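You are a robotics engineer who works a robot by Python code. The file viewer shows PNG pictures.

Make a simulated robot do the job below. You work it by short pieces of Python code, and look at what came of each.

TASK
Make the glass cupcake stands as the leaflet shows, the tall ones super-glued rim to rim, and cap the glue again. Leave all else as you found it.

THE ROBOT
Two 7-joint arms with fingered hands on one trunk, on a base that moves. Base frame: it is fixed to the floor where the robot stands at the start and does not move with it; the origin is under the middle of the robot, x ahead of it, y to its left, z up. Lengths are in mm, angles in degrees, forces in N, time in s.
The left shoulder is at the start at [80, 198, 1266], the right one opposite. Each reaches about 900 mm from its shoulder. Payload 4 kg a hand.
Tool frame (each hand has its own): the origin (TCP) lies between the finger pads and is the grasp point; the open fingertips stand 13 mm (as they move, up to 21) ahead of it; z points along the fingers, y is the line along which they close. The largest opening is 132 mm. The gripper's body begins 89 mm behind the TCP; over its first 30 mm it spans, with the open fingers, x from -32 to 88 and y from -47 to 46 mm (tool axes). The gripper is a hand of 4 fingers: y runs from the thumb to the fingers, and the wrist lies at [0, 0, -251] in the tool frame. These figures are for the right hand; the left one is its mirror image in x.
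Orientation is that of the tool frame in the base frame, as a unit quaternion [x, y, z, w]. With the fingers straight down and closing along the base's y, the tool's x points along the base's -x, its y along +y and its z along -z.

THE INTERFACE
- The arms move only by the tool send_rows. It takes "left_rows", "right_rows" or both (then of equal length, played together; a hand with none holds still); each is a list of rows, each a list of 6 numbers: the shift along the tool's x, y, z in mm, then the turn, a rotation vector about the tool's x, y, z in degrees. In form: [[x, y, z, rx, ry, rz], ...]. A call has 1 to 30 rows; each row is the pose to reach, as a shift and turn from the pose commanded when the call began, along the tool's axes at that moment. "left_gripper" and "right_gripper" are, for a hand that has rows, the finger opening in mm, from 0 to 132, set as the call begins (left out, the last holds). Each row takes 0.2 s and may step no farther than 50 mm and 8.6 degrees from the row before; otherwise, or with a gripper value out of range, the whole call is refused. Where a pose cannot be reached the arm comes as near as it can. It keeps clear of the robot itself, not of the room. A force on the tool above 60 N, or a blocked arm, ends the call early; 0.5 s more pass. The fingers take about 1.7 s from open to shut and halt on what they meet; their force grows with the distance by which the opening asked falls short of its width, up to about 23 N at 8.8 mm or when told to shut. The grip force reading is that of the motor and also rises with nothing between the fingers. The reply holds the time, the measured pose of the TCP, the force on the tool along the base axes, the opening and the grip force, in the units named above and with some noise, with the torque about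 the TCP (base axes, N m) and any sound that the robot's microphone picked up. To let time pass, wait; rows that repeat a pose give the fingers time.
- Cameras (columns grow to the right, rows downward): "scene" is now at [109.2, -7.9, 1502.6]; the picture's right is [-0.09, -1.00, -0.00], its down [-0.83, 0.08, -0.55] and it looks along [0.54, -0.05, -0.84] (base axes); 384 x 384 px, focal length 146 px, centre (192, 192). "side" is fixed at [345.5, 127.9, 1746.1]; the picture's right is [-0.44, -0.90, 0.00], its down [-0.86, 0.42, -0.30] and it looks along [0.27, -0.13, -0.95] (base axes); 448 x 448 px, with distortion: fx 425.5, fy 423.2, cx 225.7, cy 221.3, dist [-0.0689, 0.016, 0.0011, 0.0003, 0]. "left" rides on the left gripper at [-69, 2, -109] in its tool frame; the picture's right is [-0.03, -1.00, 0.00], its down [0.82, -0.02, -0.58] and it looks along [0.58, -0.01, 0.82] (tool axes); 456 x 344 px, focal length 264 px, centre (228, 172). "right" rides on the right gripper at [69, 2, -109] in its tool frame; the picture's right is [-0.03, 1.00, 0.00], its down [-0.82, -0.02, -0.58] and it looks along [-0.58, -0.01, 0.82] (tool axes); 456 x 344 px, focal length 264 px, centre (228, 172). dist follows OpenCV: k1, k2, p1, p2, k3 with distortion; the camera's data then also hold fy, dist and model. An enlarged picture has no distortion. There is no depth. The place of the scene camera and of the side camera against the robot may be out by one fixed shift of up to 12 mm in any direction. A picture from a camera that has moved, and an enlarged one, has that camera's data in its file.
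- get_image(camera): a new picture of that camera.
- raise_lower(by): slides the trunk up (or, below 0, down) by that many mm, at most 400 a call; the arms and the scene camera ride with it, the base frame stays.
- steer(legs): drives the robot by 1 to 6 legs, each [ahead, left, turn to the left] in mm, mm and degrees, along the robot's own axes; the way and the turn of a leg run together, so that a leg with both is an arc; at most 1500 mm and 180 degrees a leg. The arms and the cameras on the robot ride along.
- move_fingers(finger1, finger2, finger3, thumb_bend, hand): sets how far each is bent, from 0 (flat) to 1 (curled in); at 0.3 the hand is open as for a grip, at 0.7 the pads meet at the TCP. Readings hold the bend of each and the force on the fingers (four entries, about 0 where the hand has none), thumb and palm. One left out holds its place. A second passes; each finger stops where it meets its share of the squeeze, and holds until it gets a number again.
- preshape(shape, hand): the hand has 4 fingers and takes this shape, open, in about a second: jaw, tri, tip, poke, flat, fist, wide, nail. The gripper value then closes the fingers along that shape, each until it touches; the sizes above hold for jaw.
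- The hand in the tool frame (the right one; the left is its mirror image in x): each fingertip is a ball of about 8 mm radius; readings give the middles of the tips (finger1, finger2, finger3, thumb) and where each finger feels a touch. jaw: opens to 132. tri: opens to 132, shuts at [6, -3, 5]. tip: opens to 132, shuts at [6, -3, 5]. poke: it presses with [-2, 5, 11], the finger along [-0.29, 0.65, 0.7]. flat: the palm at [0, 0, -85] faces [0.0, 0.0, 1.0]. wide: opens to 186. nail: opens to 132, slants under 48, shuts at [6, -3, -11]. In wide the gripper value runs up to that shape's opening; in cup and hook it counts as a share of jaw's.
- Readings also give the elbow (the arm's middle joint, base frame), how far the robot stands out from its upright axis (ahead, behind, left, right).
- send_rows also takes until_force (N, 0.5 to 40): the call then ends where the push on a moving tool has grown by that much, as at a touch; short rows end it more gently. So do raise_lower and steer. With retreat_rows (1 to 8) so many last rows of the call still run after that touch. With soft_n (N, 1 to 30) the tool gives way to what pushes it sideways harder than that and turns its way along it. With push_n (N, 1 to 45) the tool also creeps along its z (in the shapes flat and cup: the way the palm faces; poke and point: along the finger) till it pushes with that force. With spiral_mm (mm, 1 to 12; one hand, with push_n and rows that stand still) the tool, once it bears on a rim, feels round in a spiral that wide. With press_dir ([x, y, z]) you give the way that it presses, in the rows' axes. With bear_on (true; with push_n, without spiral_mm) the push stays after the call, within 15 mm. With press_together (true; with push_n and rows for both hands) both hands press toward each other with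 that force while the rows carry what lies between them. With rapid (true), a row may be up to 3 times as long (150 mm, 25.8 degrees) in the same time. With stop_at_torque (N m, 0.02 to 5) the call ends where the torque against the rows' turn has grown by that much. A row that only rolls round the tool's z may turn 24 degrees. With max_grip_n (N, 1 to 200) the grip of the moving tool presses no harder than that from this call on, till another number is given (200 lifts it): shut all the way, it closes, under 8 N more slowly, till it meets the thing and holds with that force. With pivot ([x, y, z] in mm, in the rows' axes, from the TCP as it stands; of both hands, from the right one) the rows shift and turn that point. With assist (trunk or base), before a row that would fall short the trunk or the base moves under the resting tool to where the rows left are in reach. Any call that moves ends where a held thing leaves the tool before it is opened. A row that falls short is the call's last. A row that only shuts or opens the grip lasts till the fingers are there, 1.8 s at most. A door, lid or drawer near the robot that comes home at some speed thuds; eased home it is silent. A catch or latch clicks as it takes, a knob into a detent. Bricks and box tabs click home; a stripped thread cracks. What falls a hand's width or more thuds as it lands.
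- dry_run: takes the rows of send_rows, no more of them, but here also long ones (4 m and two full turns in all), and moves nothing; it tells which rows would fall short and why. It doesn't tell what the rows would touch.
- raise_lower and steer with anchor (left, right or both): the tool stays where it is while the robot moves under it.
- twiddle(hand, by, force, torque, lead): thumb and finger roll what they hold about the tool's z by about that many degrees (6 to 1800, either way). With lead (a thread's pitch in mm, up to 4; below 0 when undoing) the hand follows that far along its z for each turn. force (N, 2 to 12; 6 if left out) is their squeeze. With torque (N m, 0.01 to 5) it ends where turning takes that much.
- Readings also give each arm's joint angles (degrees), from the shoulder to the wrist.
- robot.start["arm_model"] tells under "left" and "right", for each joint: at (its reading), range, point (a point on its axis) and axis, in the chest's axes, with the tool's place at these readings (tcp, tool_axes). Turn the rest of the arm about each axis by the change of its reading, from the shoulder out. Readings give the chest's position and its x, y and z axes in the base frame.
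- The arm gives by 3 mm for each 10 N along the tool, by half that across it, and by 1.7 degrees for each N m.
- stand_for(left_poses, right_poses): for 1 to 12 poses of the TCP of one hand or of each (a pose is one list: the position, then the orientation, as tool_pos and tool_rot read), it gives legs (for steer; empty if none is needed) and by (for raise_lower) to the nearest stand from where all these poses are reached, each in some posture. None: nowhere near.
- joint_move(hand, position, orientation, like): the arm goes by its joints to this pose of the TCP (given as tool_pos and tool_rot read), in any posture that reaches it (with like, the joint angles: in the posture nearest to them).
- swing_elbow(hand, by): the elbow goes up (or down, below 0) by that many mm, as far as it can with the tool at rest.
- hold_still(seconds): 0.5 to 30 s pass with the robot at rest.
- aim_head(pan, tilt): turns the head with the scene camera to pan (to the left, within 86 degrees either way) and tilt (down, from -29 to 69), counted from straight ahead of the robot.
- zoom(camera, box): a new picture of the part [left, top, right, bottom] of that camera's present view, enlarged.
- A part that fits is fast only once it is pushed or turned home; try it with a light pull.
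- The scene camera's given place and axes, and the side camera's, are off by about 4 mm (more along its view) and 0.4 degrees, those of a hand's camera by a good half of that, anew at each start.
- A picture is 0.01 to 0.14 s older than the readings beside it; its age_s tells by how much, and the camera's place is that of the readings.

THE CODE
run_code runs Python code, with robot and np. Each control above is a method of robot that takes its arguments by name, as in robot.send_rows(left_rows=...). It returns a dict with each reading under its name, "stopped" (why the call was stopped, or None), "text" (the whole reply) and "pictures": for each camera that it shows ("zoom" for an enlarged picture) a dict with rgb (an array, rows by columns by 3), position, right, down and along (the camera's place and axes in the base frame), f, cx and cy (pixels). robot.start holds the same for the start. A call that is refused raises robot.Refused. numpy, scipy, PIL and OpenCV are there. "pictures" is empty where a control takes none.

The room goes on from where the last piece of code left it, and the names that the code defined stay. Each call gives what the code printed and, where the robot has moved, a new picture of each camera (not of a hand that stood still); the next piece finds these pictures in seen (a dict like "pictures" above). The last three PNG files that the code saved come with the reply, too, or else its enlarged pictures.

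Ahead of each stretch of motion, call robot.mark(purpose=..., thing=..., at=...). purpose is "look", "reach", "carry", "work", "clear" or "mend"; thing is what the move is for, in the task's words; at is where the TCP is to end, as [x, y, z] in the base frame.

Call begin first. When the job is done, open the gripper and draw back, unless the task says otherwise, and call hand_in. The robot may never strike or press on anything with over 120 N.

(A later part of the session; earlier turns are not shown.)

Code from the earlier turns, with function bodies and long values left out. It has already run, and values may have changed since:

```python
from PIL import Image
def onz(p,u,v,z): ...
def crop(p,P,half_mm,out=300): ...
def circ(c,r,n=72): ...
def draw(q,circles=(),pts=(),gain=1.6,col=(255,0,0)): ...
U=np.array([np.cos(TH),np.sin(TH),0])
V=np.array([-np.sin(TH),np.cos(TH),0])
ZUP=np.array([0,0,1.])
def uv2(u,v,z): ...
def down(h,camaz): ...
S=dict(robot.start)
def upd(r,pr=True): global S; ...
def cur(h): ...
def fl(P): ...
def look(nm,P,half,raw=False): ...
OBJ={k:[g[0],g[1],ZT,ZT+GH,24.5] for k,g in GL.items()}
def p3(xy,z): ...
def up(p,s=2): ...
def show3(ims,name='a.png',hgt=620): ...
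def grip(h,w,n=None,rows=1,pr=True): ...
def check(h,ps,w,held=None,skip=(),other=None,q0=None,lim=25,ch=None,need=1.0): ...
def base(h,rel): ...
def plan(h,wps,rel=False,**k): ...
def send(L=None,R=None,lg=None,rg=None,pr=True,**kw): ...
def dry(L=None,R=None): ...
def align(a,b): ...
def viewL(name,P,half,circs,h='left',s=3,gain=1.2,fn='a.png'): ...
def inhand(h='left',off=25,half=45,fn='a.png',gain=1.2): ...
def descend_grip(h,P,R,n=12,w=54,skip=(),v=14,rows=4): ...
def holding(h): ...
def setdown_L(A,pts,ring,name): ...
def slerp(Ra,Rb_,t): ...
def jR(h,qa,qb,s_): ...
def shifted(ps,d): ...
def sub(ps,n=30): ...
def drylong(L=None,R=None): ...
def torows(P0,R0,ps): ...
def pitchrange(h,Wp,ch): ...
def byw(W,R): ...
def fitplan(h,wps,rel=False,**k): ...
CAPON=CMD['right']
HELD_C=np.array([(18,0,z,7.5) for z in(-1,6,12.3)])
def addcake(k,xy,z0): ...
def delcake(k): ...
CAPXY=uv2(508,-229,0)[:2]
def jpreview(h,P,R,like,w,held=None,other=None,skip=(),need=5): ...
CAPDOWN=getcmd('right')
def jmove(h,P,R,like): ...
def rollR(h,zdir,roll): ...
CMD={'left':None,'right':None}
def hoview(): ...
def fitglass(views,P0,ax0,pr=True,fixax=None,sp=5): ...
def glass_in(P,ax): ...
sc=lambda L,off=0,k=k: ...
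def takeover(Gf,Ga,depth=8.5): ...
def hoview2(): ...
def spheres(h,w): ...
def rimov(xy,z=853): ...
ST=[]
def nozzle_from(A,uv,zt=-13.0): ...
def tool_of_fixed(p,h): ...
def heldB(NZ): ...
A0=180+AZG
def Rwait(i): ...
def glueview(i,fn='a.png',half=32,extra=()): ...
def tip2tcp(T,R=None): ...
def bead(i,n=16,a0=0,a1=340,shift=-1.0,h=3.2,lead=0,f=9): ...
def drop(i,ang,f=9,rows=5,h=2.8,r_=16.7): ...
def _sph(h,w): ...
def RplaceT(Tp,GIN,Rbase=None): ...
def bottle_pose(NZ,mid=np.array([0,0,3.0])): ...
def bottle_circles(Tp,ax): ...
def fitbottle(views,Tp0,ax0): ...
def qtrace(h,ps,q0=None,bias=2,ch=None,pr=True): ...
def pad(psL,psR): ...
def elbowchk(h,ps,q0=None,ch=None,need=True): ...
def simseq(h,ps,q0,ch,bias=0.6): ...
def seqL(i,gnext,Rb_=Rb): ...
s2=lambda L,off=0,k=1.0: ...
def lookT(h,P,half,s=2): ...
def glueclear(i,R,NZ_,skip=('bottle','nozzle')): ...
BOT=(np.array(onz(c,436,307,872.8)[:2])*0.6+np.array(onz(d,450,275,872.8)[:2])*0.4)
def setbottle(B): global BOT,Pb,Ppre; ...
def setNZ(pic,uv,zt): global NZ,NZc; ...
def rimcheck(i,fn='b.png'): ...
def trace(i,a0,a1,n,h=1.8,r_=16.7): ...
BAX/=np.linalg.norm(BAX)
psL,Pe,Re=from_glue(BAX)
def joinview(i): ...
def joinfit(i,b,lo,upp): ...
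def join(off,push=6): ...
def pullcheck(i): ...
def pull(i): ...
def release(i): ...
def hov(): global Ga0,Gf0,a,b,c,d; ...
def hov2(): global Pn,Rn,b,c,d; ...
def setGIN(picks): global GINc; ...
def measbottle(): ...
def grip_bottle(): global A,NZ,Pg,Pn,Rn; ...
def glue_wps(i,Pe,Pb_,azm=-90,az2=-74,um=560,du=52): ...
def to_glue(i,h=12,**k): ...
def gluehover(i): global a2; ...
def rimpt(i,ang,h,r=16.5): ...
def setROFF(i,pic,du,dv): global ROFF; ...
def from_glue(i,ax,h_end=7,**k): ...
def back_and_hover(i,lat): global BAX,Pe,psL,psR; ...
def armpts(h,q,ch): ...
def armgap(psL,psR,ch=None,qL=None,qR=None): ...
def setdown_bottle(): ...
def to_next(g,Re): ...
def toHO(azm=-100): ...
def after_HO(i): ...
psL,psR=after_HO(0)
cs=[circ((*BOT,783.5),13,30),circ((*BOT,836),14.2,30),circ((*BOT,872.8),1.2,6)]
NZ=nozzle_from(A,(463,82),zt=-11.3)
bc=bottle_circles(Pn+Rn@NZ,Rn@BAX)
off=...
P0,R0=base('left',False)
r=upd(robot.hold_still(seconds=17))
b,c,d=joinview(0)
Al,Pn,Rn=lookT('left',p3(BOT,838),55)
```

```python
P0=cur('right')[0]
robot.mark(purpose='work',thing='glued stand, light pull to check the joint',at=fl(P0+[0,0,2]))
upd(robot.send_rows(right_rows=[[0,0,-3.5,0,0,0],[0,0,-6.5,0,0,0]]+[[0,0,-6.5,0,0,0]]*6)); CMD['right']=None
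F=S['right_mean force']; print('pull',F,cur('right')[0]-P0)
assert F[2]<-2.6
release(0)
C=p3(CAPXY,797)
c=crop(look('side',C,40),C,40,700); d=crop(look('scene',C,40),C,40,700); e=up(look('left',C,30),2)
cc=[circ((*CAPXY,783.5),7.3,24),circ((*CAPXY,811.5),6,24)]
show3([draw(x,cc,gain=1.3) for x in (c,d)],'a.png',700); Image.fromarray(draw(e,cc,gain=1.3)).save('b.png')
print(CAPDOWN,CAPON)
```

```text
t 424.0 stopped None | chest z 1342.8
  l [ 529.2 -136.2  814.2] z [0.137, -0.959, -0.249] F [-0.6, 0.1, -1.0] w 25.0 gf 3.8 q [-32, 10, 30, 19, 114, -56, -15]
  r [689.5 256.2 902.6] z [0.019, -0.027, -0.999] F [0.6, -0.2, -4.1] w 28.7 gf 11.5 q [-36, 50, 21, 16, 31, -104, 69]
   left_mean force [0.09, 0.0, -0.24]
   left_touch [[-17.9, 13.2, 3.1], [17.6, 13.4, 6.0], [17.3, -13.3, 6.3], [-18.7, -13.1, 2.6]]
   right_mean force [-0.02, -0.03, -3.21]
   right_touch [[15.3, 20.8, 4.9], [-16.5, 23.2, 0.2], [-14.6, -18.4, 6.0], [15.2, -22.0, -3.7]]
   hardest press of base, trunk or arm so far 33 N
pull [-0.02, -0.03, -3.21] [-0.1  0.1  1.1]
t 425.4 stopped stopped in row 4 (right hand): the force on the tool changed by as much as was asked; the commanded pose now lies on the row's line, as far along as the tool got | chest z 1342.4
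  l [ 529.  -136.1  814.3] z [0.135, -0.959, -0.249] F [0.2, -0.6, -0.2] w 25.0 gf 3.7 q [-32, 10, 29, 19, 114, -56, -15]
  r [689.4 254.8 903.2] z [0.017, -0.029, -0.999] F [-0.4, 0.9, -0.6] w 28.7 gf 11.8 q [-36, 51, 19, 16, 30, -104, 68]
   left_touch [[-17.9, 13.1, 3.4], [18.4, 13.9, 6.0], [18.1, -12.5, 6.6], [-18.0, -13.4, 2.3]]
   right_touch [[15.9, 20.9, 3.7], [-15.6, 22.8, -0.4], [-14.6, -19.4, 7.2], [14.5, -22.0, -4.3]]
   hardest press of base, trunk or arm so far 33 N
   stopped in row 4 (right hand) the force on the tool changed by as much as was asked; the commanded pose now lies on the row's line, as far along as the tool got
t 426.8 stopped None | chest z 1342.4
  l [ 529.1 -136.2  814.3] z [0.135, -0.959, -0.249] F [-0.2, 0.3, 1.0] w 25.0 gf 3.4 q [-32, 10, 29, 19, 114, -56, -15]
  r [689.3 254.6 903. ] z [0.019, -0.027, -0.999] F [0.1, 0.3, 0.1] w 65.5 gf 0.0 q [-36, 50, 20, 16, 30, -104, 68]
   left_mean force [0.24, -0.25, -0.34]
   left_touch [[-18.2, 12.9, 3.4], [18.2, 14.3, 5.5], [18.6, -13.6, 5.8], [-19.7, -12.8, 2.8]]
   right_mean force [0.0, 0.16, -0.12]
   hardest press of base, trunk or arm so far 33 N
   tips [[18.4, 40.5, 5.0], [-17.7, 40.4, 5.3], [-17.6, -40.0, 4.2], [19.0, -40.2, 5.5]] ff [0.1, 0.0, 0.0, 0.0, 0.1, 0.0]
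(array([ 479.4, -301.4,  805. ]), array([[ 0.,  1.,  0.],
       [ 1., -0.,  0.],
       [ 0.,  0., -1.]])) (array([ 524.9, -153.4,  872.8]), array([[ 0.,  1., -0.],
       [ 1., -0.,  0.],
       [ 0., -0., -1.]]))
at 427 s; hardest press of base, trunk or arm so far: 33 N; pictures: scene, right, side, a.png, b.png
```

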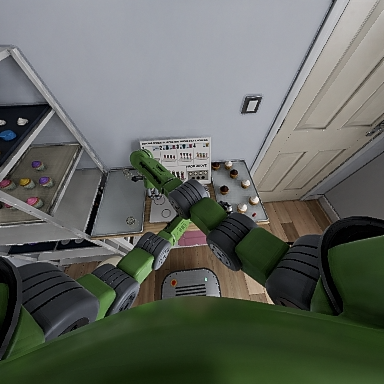

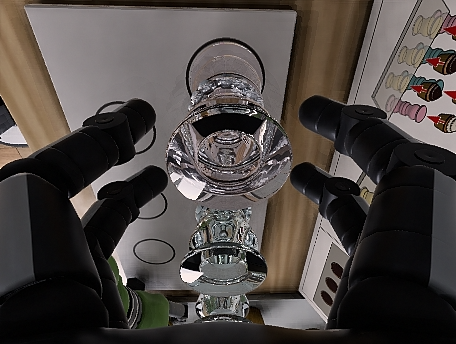

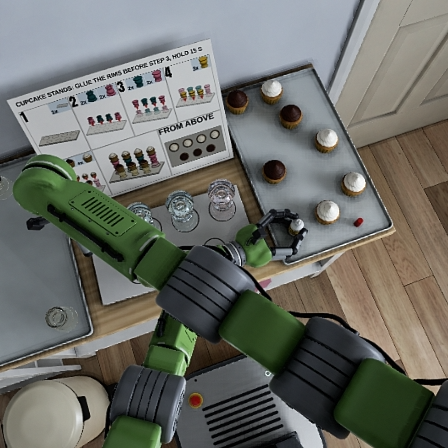

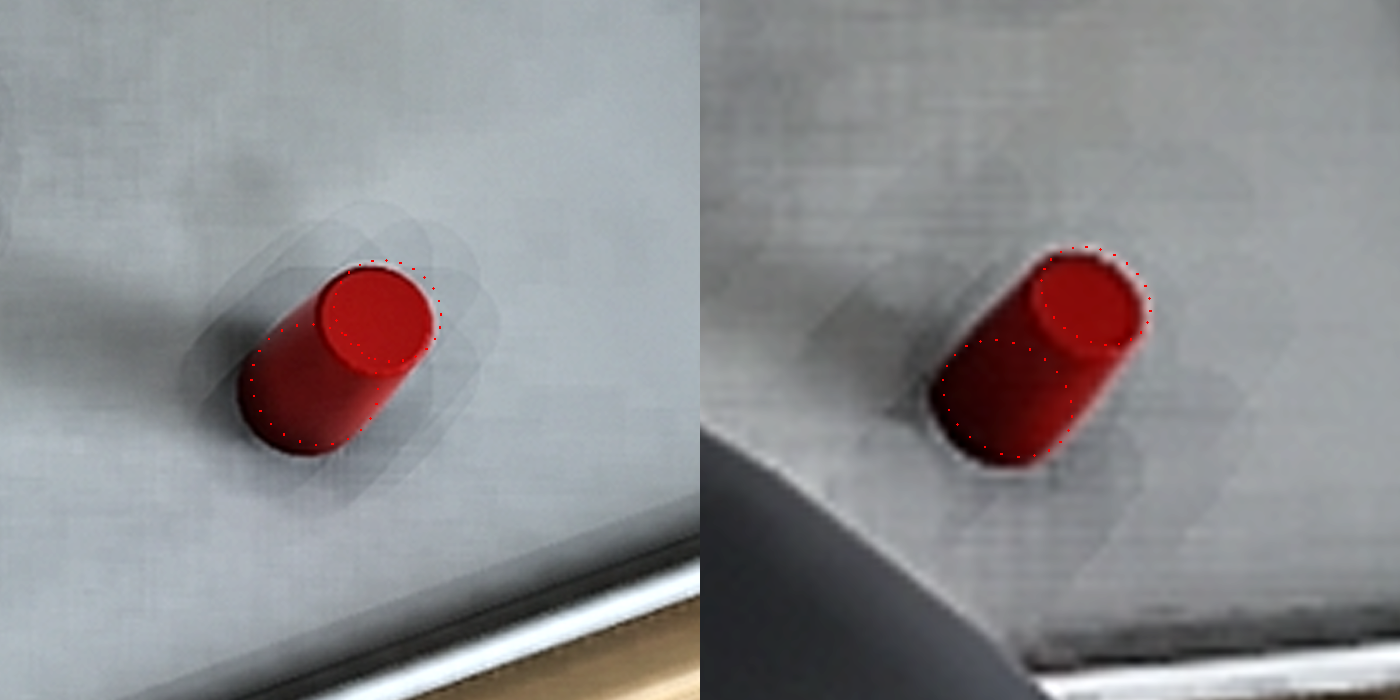

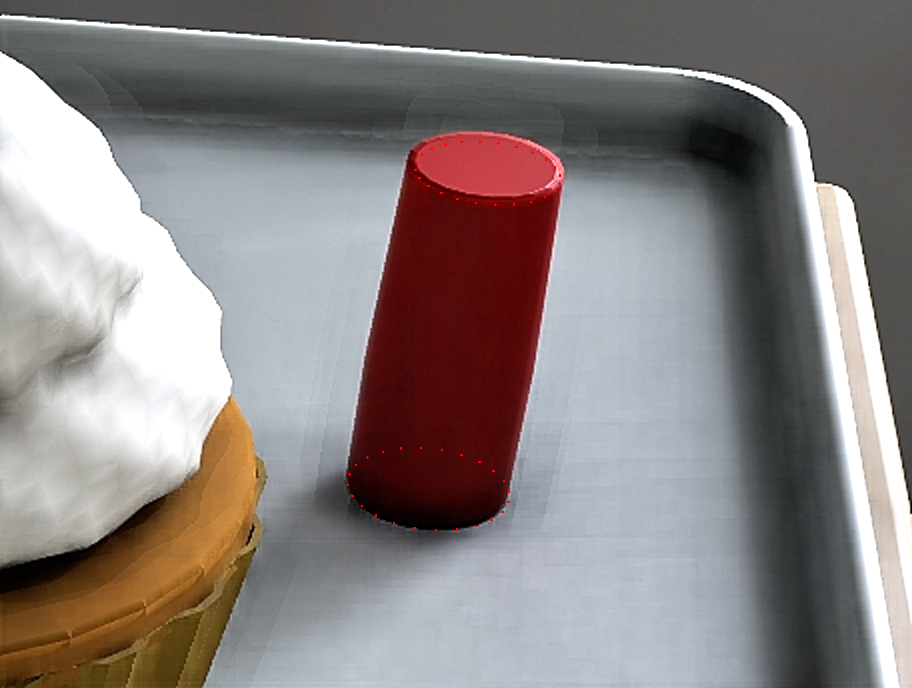

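```python
CAP=CAPXY-0.5*U[:2]+1.2*V[:2]
Rc=down('right',95)
Pc=p3(CAP,805.5)-18*Rc[:,0]
PR0,RR0=base('right',False)
psR=fitplan('right',[(PR0+[0,0,40],RR0,10),(PR0+[0,0,68]-40*V,RR0,30),(uv2(620,20,975),Rc,48),(uv2(535,-215,925),Rc,48),(Pc+[0,0,66],Rc,36),(Pc+[0,0,40],Rc,14)])
check('right',psR,40,other=('left',23,[cur('left')]),need=None); Q,m=elbowchk('right',psR,need=False); print(np.round(m),np.round(Q[-1])); armgap([cur('left')],psR); dry(R=psR)
ps2=psR+[(Pc,Rc)]; Q,m=elbowchk('right',ps2,need=False)
ps3=ps2+[(p3(BOT,905)-18*Rc[:,0],Rc)]*2; Q,m=elbowchk('right',ps3,need=False); print(m[-1])
```

```text
right cmd [689.  255.3 902.6] meas-cmd [ 0.3 -0.7  0.4] rot [0.03, 0.09, 0.02]
 check right 23 rows; ik (0.0, 0.0, 22) q [  33.9  -11.3   54.6   56.6   43.4 -124.1    4.7] {'T0': (-2.4, 1, 15), 'T0f': (-6.9, 1, 15)}
    right minJ2 -17 at 15; trunk margin 6 at 17 [39.0, 177.0, -162.0] |J6|min 104 end [34, -13, 58, 53, 42, -122, 4]
[38. 38. 38. 38. 40. 43. 49. 55. 57. 56. 52. 46. 38. 28. 18. 10.  6.  6.  7.  7.  9. 11. 11.] [  34.  -13.   58.   53.   42. -122.    4.]
    arm gap 74 at row 0 (np.int64(9), np.int64(11))
 dry: every row is in reach
    right minJ2 -17 at 15; trunk margin 6 at 17 [39.0, 177.0, -162.0] |J6|min 104 end [34, -10, 51, 52, 38, -114, -1]
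    right minJ2 -23 at 24; trunk margin -3 at 24 [14.0, 183.0, -154.0] |J6|min 104 end [13, -23, 73, 56, 50, -134, 32]
-2.891011878256725
at 427 s; hardest press of base, trunk or arm so far: 33 N; pictures: scene, side
```

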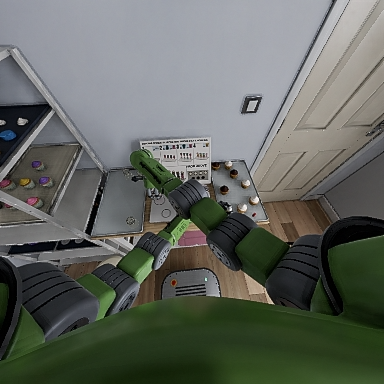

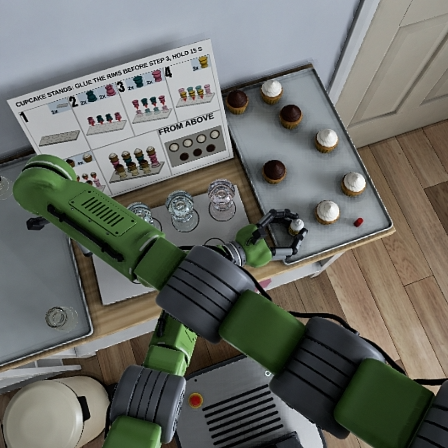

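```python
psR=fitplan('right',[(PR0+[0,0,40],RR0,10),(PR0+[0,0,68]-40*V,RR0,30),(uv2(630,10,972),Rc,48),(uv2(550,-225,922),Rc,48),(Pc+[0,0,70],Rc,34),(Pc+[0,0,42],Rc,14)])
check('right',psR,66,other=('left',23,[cur('left')]),need=3); elbowchk('right',psR); t=dry(R=psR); assert 'every row' in t
robot.mark(purpose='reach',thing='cap of the glue',at=fl(Pc+[0,0,42]))
r=send(R=psR)
cc=[circ((*CAP,783.5),7.3,24),circ((*CAP,812),6.3,24)]
b,Pn,Rn=lookT('right',p3(CAP,805),35); Image.fromarray(draw(b,cc,gain=1.3)).save('a.png')
Cc=p3((ST[1]+ST[2])/2,860)
c=crop(look('side',Cc,190),Cc,190,900); d=crop(look('scene',Cc,190),Cc,190,900)
show3([draw(x,gain=1.3) for x in (c,d)],'b.png',900)
```

```text
check right 23 rows; ik (0.0, 0.0, 22) q [  33.9  -11.6   55.6   56.    43.5 -124.2    4.7] {'Wr': (17.4, 22, 5), 'Wr_t': (18.8, 22, 5), 'Wr_p': (21.7, 22, 6), 'T0': (9.0, 1, 15), 'T0f': (4.5, 1, 15)}
    right minJ2 -13 at 19; trunk margin 9 at 20 [46.0, 175.0, -163.0] |J6|min 104 end [34, -13, 58, 53, 43, -123, 4]
 dry: every row is in reach
t 432.6 stopped None | chest z 1338.5
  l [ 528.9 -136.8  815.1] z [0.138, -0.958, -0.252] F [0.8, -0.4, 0.1] w 23.7 gf 3.5 q [-32, 9, 32, 18, 114, -56, -15]
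  r [ 479.8 -299.   847.7] z [-0.004, -0.005, -1.0] F [-0.1, -0.1, 0.3] w 65.5 gf 0.1 q [34, -14, 62, 51, 42, -122, 4]
   left_touch [[-17.4, 13.3, 4.5], [18.1, 14.3, 6.1], [18.3, -12.0, 6.1], [-18.8, -13.1, 4.4]]
   hardest press of base, trunk or arm so far 33 N
at 433 s; hardest press of base, trunk or arm so far: 33 N; pictures: scene, right, side, a.png, b.png
```

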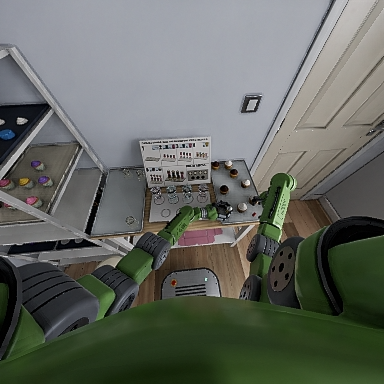

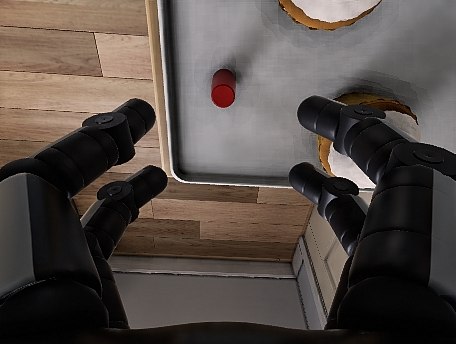

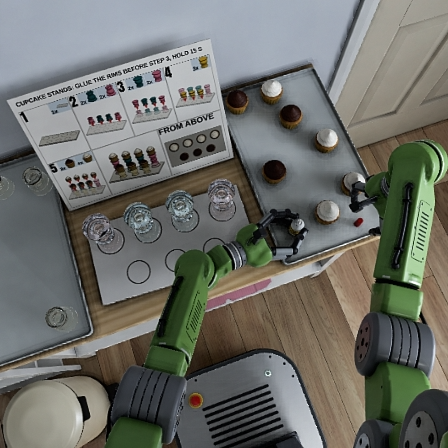

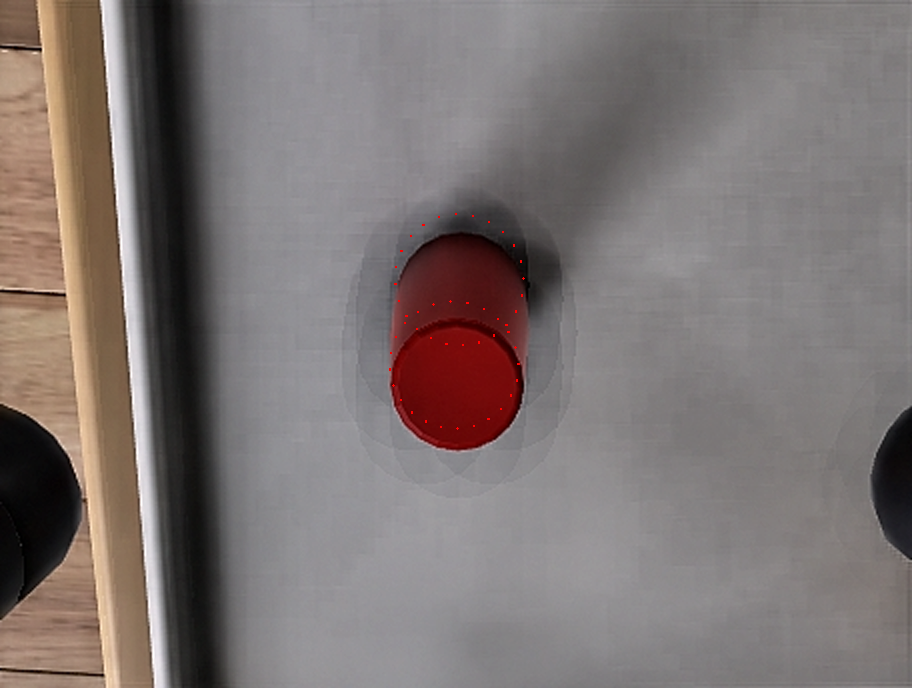

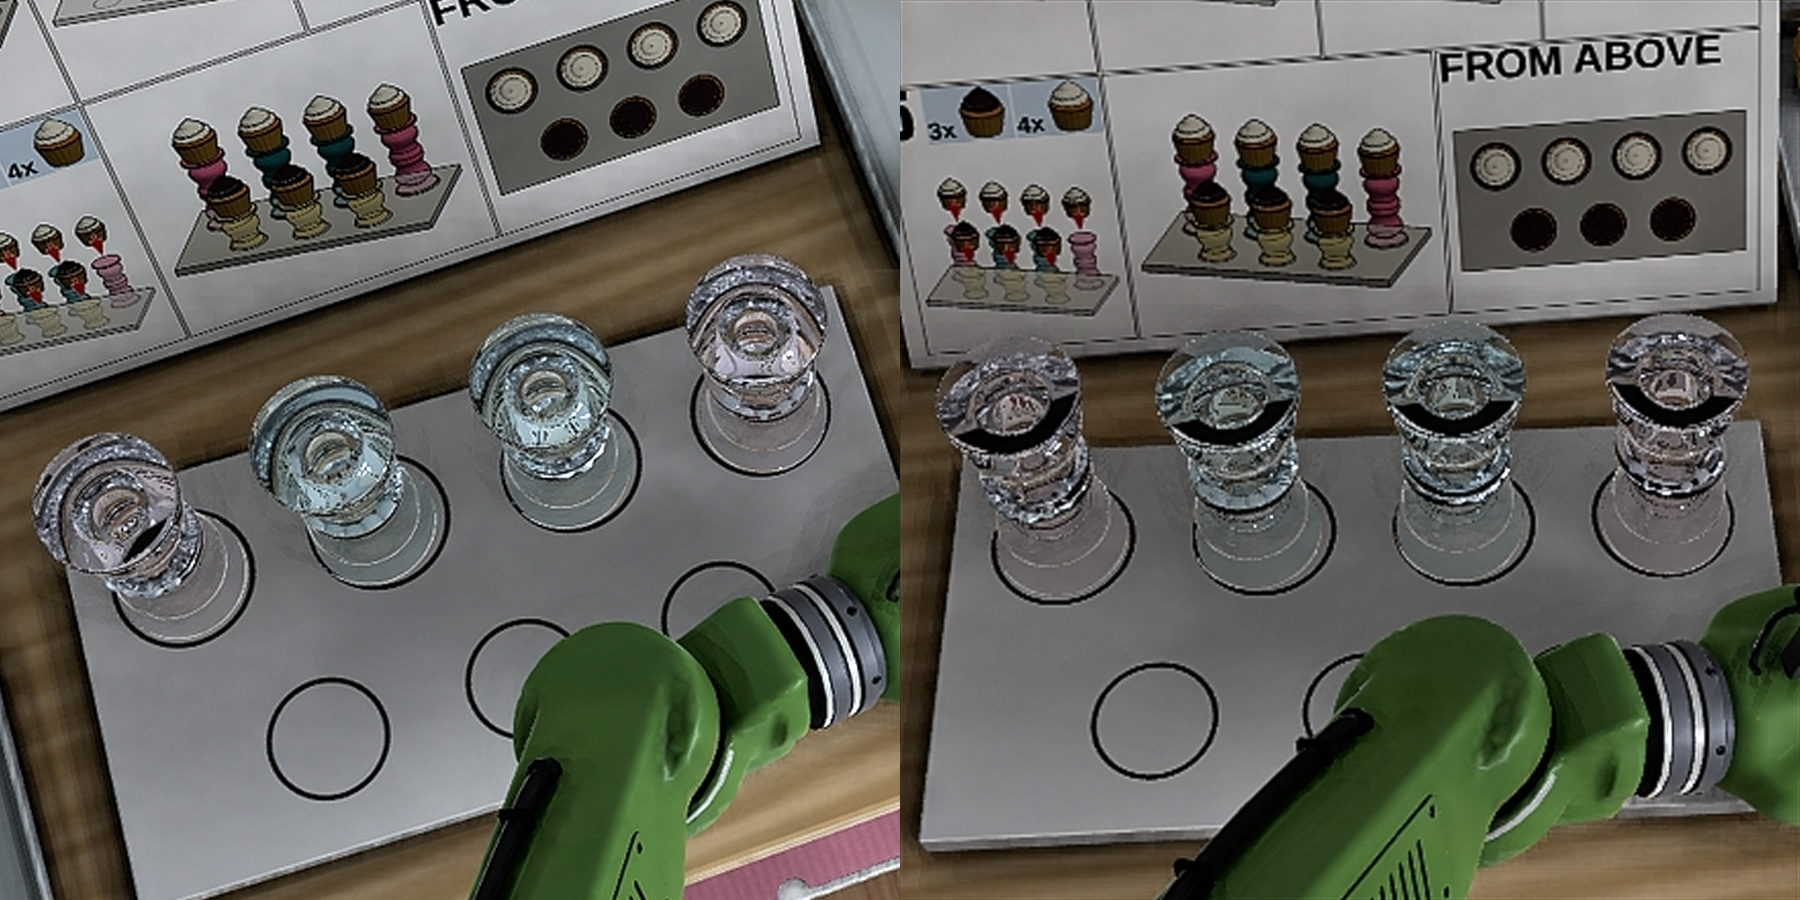

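```python
Pc=np.array([479.1,-301.6,806.0])
ps=plan('right',[(Pc,Rc,11)]); check('right',ps[2:],28,skip=('cap',),need=2)
robot.mark(purpose='reach',thing='cap of the glue',at=fl(Pc))
r=send(R=ps,rg=27)
b,Pn,Rn=lookT('right',p3(CAP,803),30); Image.fromarray(draw(b,cc,gain=1.5)).save('a.png')
C=p3(CAP,800); e=up(look('left',C,30),2); Image.fromarray(draw(e,cc,gain=1.3)).save('b.png'); print(S['right_fingertips'])
c=crop(look('side',C,40),C,40,700); d=crop(look('scene',C,40),C,40,700); show3([draw(x,cc,gain=1.3) for x in (c,d)],'c.png',700)
```

```text
check right 4 rows; ik (0.0, 0.0, 3) q [  33.9  -11.3   55.3   49.    37.4 -113.7   -1.3] {'table': (10.5, 3, 0), 'lips': (8.9, 3, 10), 'Wn': (23.1, 2, 16), 'Wr': (13.0, 2, 6), 'Wr_t': (13.2, 3, 7), 'Wr_p': (20.4, 3, 7)}
t 434.3 stopped None | chest z 1338.5
  l [ 529.  -136.9  815.1] z [0.138, -0.958, -0.252] F [-0.7, 0.4, 0.6] w 23.6 gf 3.7 q [-32, 9, 32, 18, 114, -56, -15]
  r [ 478.7 -301.2  806.3] z [-0.004, -0.005, -1.0] F [-0.4, -0.5, 0.1] w 26.4 gf 0.1 q [34, -12, 55, 50, 38, -114, -1]
   left_touch [[-18.7, 12.8, 3.8], [17.6, 14.7, 6.1], [18.0, -12.1, 5.5], [-18.8, -12.6, 4.0]]
   hardest press of base, trunk or arm so far 33 N
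[[18.1, 20.2, 4.8], [-17.6, 19.7, 5.1], [-17.8, -20.1, 4.8], [19.1, -20.9, 4.7]]
at 434 s; hardest press of base, trunk or arm so far: 33 N; pictures: scene, right, side, a.png, b.png, c.png
```

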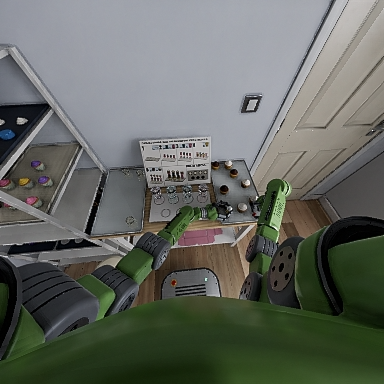

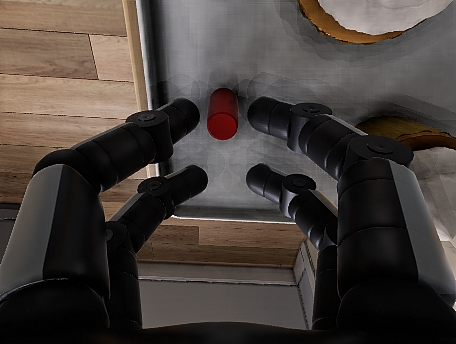

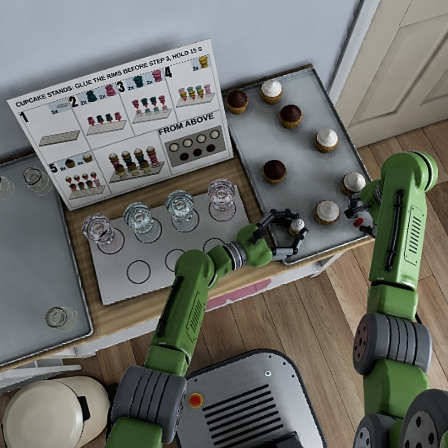

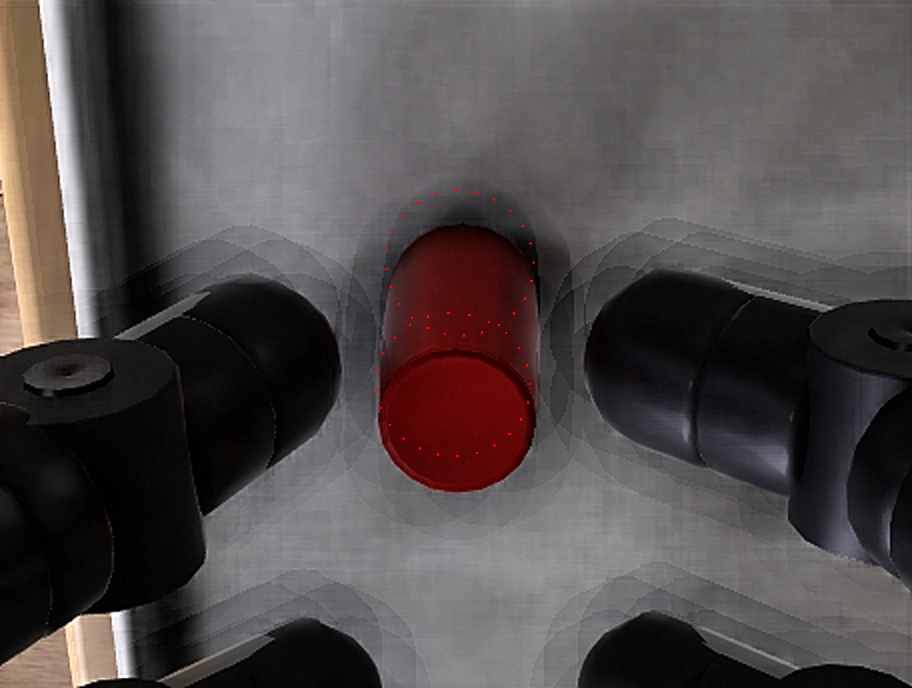

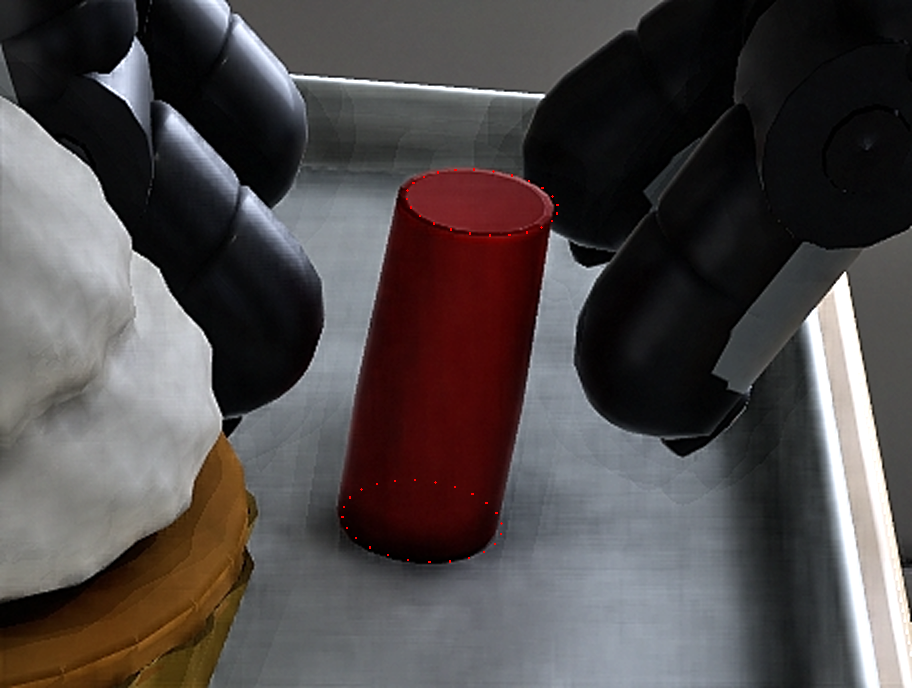

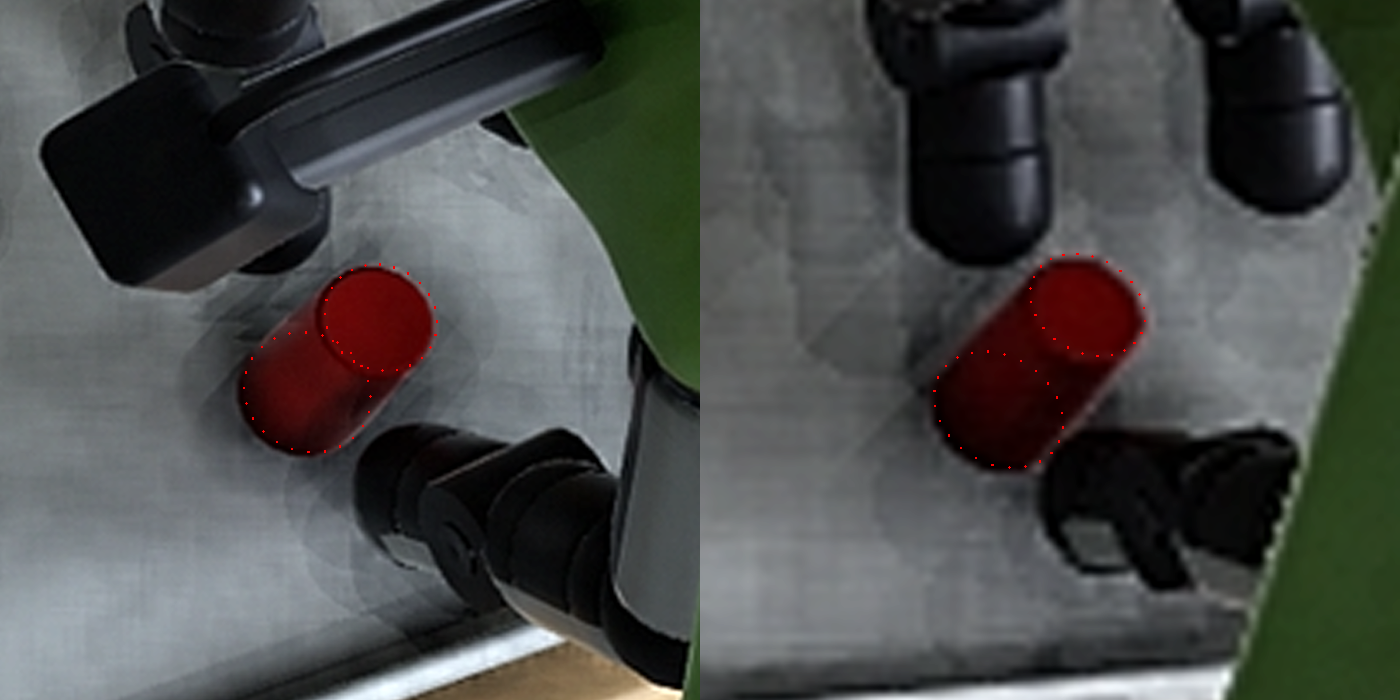

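```python
grip('right',0,15,rows=4)
b,Pn,Rn=lookT('right',p3(CAP,803),30); Image.fromarray(draw(b,cc,gain=1.5)).save('a.png'); bcap0=(b,Pn,Rn)
C=p3(BOT,850); c=crop(look('side',C,45),C,45,800); d=crop(look('scene',C,45),C,45,800); e=up(look('left',p3(BOT,835),52),2)
bc=bottle_circles(p3(BOT,872.8),ZUP); bcl=[bc[k][::4] for k in('tip','neck','shoulder','bottom')]
show3([draw(x,bcl,gain=1.2) for x in (c,d)],'b.png',800); Image.fromarray(draw(e,bcl,gain=1.2)).save('c.png')
```

```text
t 436.2 stopped None | chest z 1338.5
  l [ 529.  -136.9  815.1] z [0.138, -0.958, -0.252] F [-0.3, 0.6, 0.8] w 23.6 gf 3.4 q [-32, 9, 32, 18, 114, -56, -15]
  r [ 478.6 -301.6  806.1] z [-0.004, -0.005, -1.0] F [-0.8, 0.0, 0.1] w 7.6 gf 14.7 q [34, -12, 55, 50, 38, -114, -1]
   left_mean force [0.35, 0.11, 0.59]
   left_touch [[-17.9, 12.7, 3.9], [17.7, 13.9, 5.7], [17.7, -12.9, 5.1], [-18.9, -13.0, 4.0]]
   right_mean force [-0.23, 0.14, -0.02]
   right_touch [[18.5, 7.3, 3.8], None, None, [18.5, -5.2, 4.2]]
   hardest press of base, trunk or arm so far 33 N
   tips [[17.9, 11.5, 3.8], [-18.3, 5.9, 4.3], [-18.7, -3.4, 3.6], [19.0, -10.8, 3.7]] ff [12.6, 0.0, 0.0, 0.0, 12.6, 0.1]
at 436 s; hardest press of base, trunk or arm so far: 33 N; pictures: scene, right, side, a.png, b.png, c.png
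```

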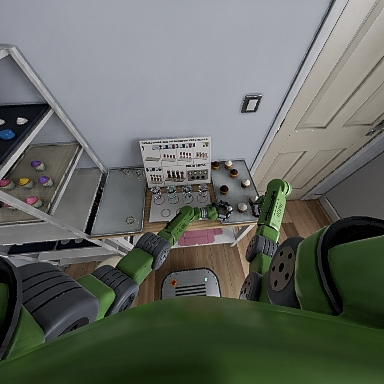

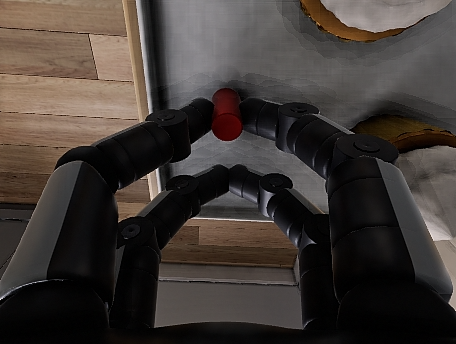

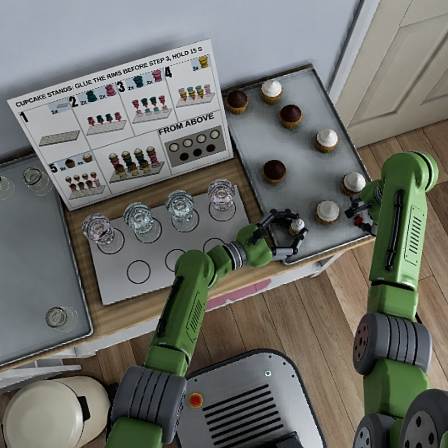

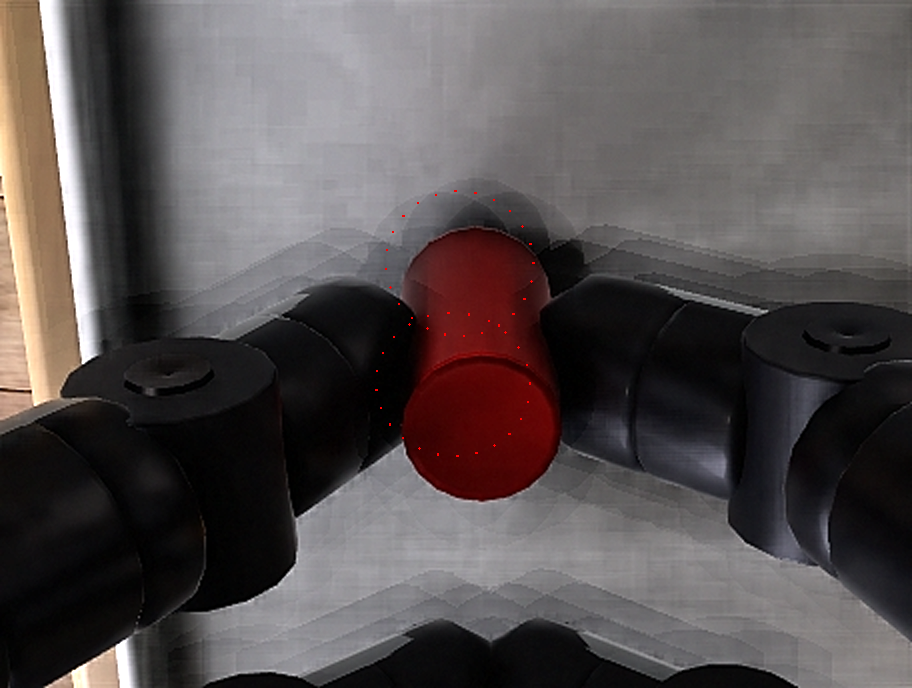

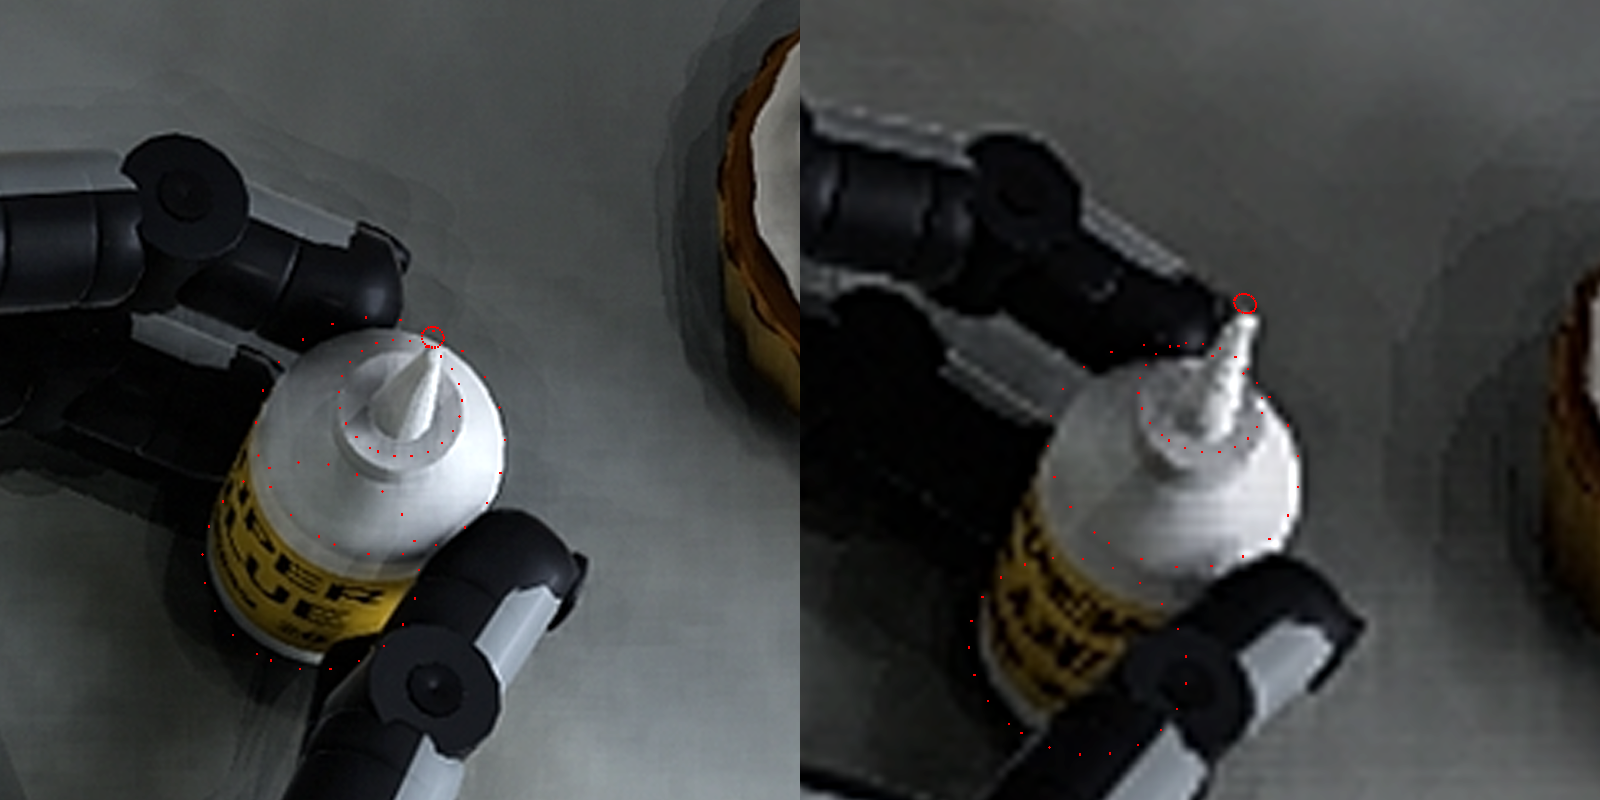

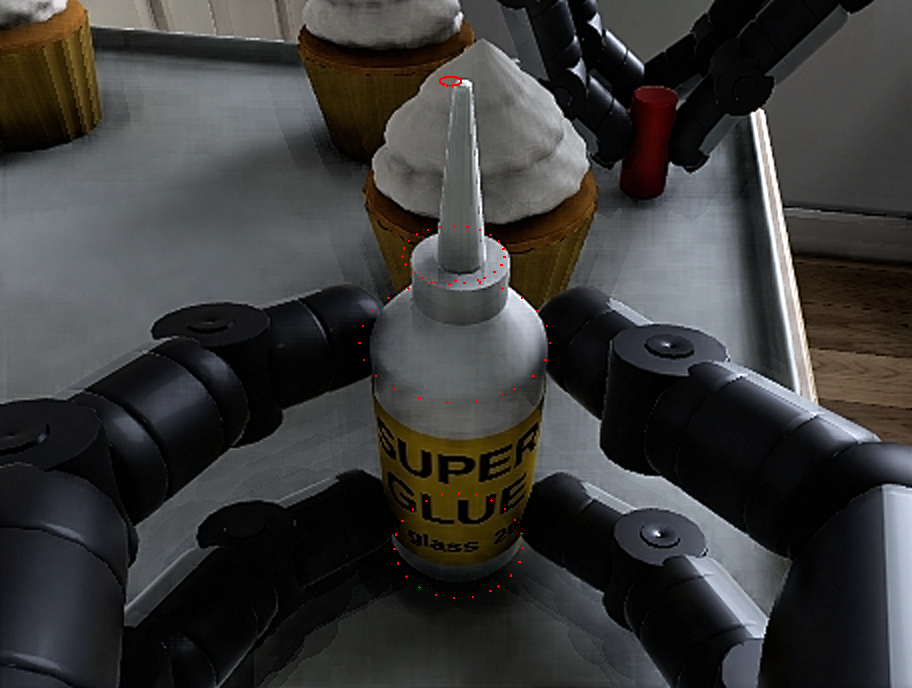

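```python
TIP=0.6*np.array(onz(c,430,348,872.8))+0.4*np.array(onz(d,446,321,872.8)); print(TIP,onz(c,430,348,872.8),onz(d,446,321,872.8))
PR0,RR0=base('right',False)
capB=RR0.T@(p3(CAP+1.7*U[:2],783.5)-PR0); print('cap bottom in tool',capB)
Ph=TIP+[0,0,5]-Rc@capB
del OBJ['cap']
ps=fitplan('right',[(PR0+[0,0,80],Rc,24),(PR0+[0,0,108]+35*V,Rc,30),(Ph+[0,0,14],Rc,30),(Ph,Rc,8)])
check('right',ps,10,HELD_C,other=('left',23,[cur('left')]),need=2); elbowchk('right',ps,need=False); t=dry(R=ps); assert 'every row' in t
robot.mark(purpose='carry',thing='cap over the nozzle of the glue',at=fl(Ph))
r=send(R=ps)
def capview():
    global b,c,d,e
    C=TIP+[0,0,2]
    b=up(look('right',C+[0,0,-4],26),2); e=up(look('left',C+[0,0,-8],18),2); c=crop(look('side',C,30),C,30,700); d=crop(look('scene',C,30),C,30,700)
    Pn,Rn=cur('right'); cb=Pn+Rn@capB; ov=[circ(cb,7.3,24),circ(cb+[0,0,28.5],6.3,24)]
    show3([draw(x,ov,[TIP],gain=1.5) for x in (b,e)],'a.png',688); show3([draw(x,ov,[TIP],gain=1.5) for x in (c,d)],'b.png',700); print('cap bottom',cb)
capview()
```

```text
[ 528.8 -139.5  872.8] [ 529.2 -139.5  872.8] [ 528.2 -139.7  872.8]
cap bottom in tool [19.3  1.6 22.5]
 check right 13 rows; ik (0.0, 0.0, 12) q [  12.7  -25.2   76.8   53.    48.2 -131.8   30.7] {'table': (9.5, 0, 29), 'lips': (19.6, 0, 10), 'Wr': (19.8, 0, 6), 'Wr_t': (19.3, 0, 7), 'Wr_p': (24.4, 0, 7), 'nozzle': (7.5, 12, 29)}
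    right minJ2 -26 at 9; trunk margin -16 at 7 [12.0, 170.0, -152.0] |J6|min 115 end [13, -26, 78, 52, 48, -131, 30]
 dry: every row is in reach
t 439.3 stopped None | chest z 1338.5
  l [ 528.9 -136.8  815.1] z [0.138, -0.958, -0.252] F [0.1, -0.1, 0.5] w 23.6 gf 3.1 q [-32, 9, 32, 18, 114, -56, -15]
  r [ 526.7 -160.4  900. ] z [0.0, 0.0, -1.0] F [1.7, 1.0, 0.8] w 7.5 gf 15.0 q [13, -27, 80, 50, 47, -130, 30]
   left_touch [[-18.7, 13.6, 3.7], [17.9, 14.4, 6.2], [18.1, -13.3, 5.7], [-18.8, -13.3, 3.5]]
   right_touch [[19.0, 7.2, 4.6], None, None, [19.3, -5.9, 4.1]]
   hardest press of base, trunk or arm so far 33 N
cap bottom [ 528.7 -141.1  877.5]
at 439 s; hardest press of base, trunk or arm so far: 33 N; pictures: scene, right, side, a.png, b.png
```

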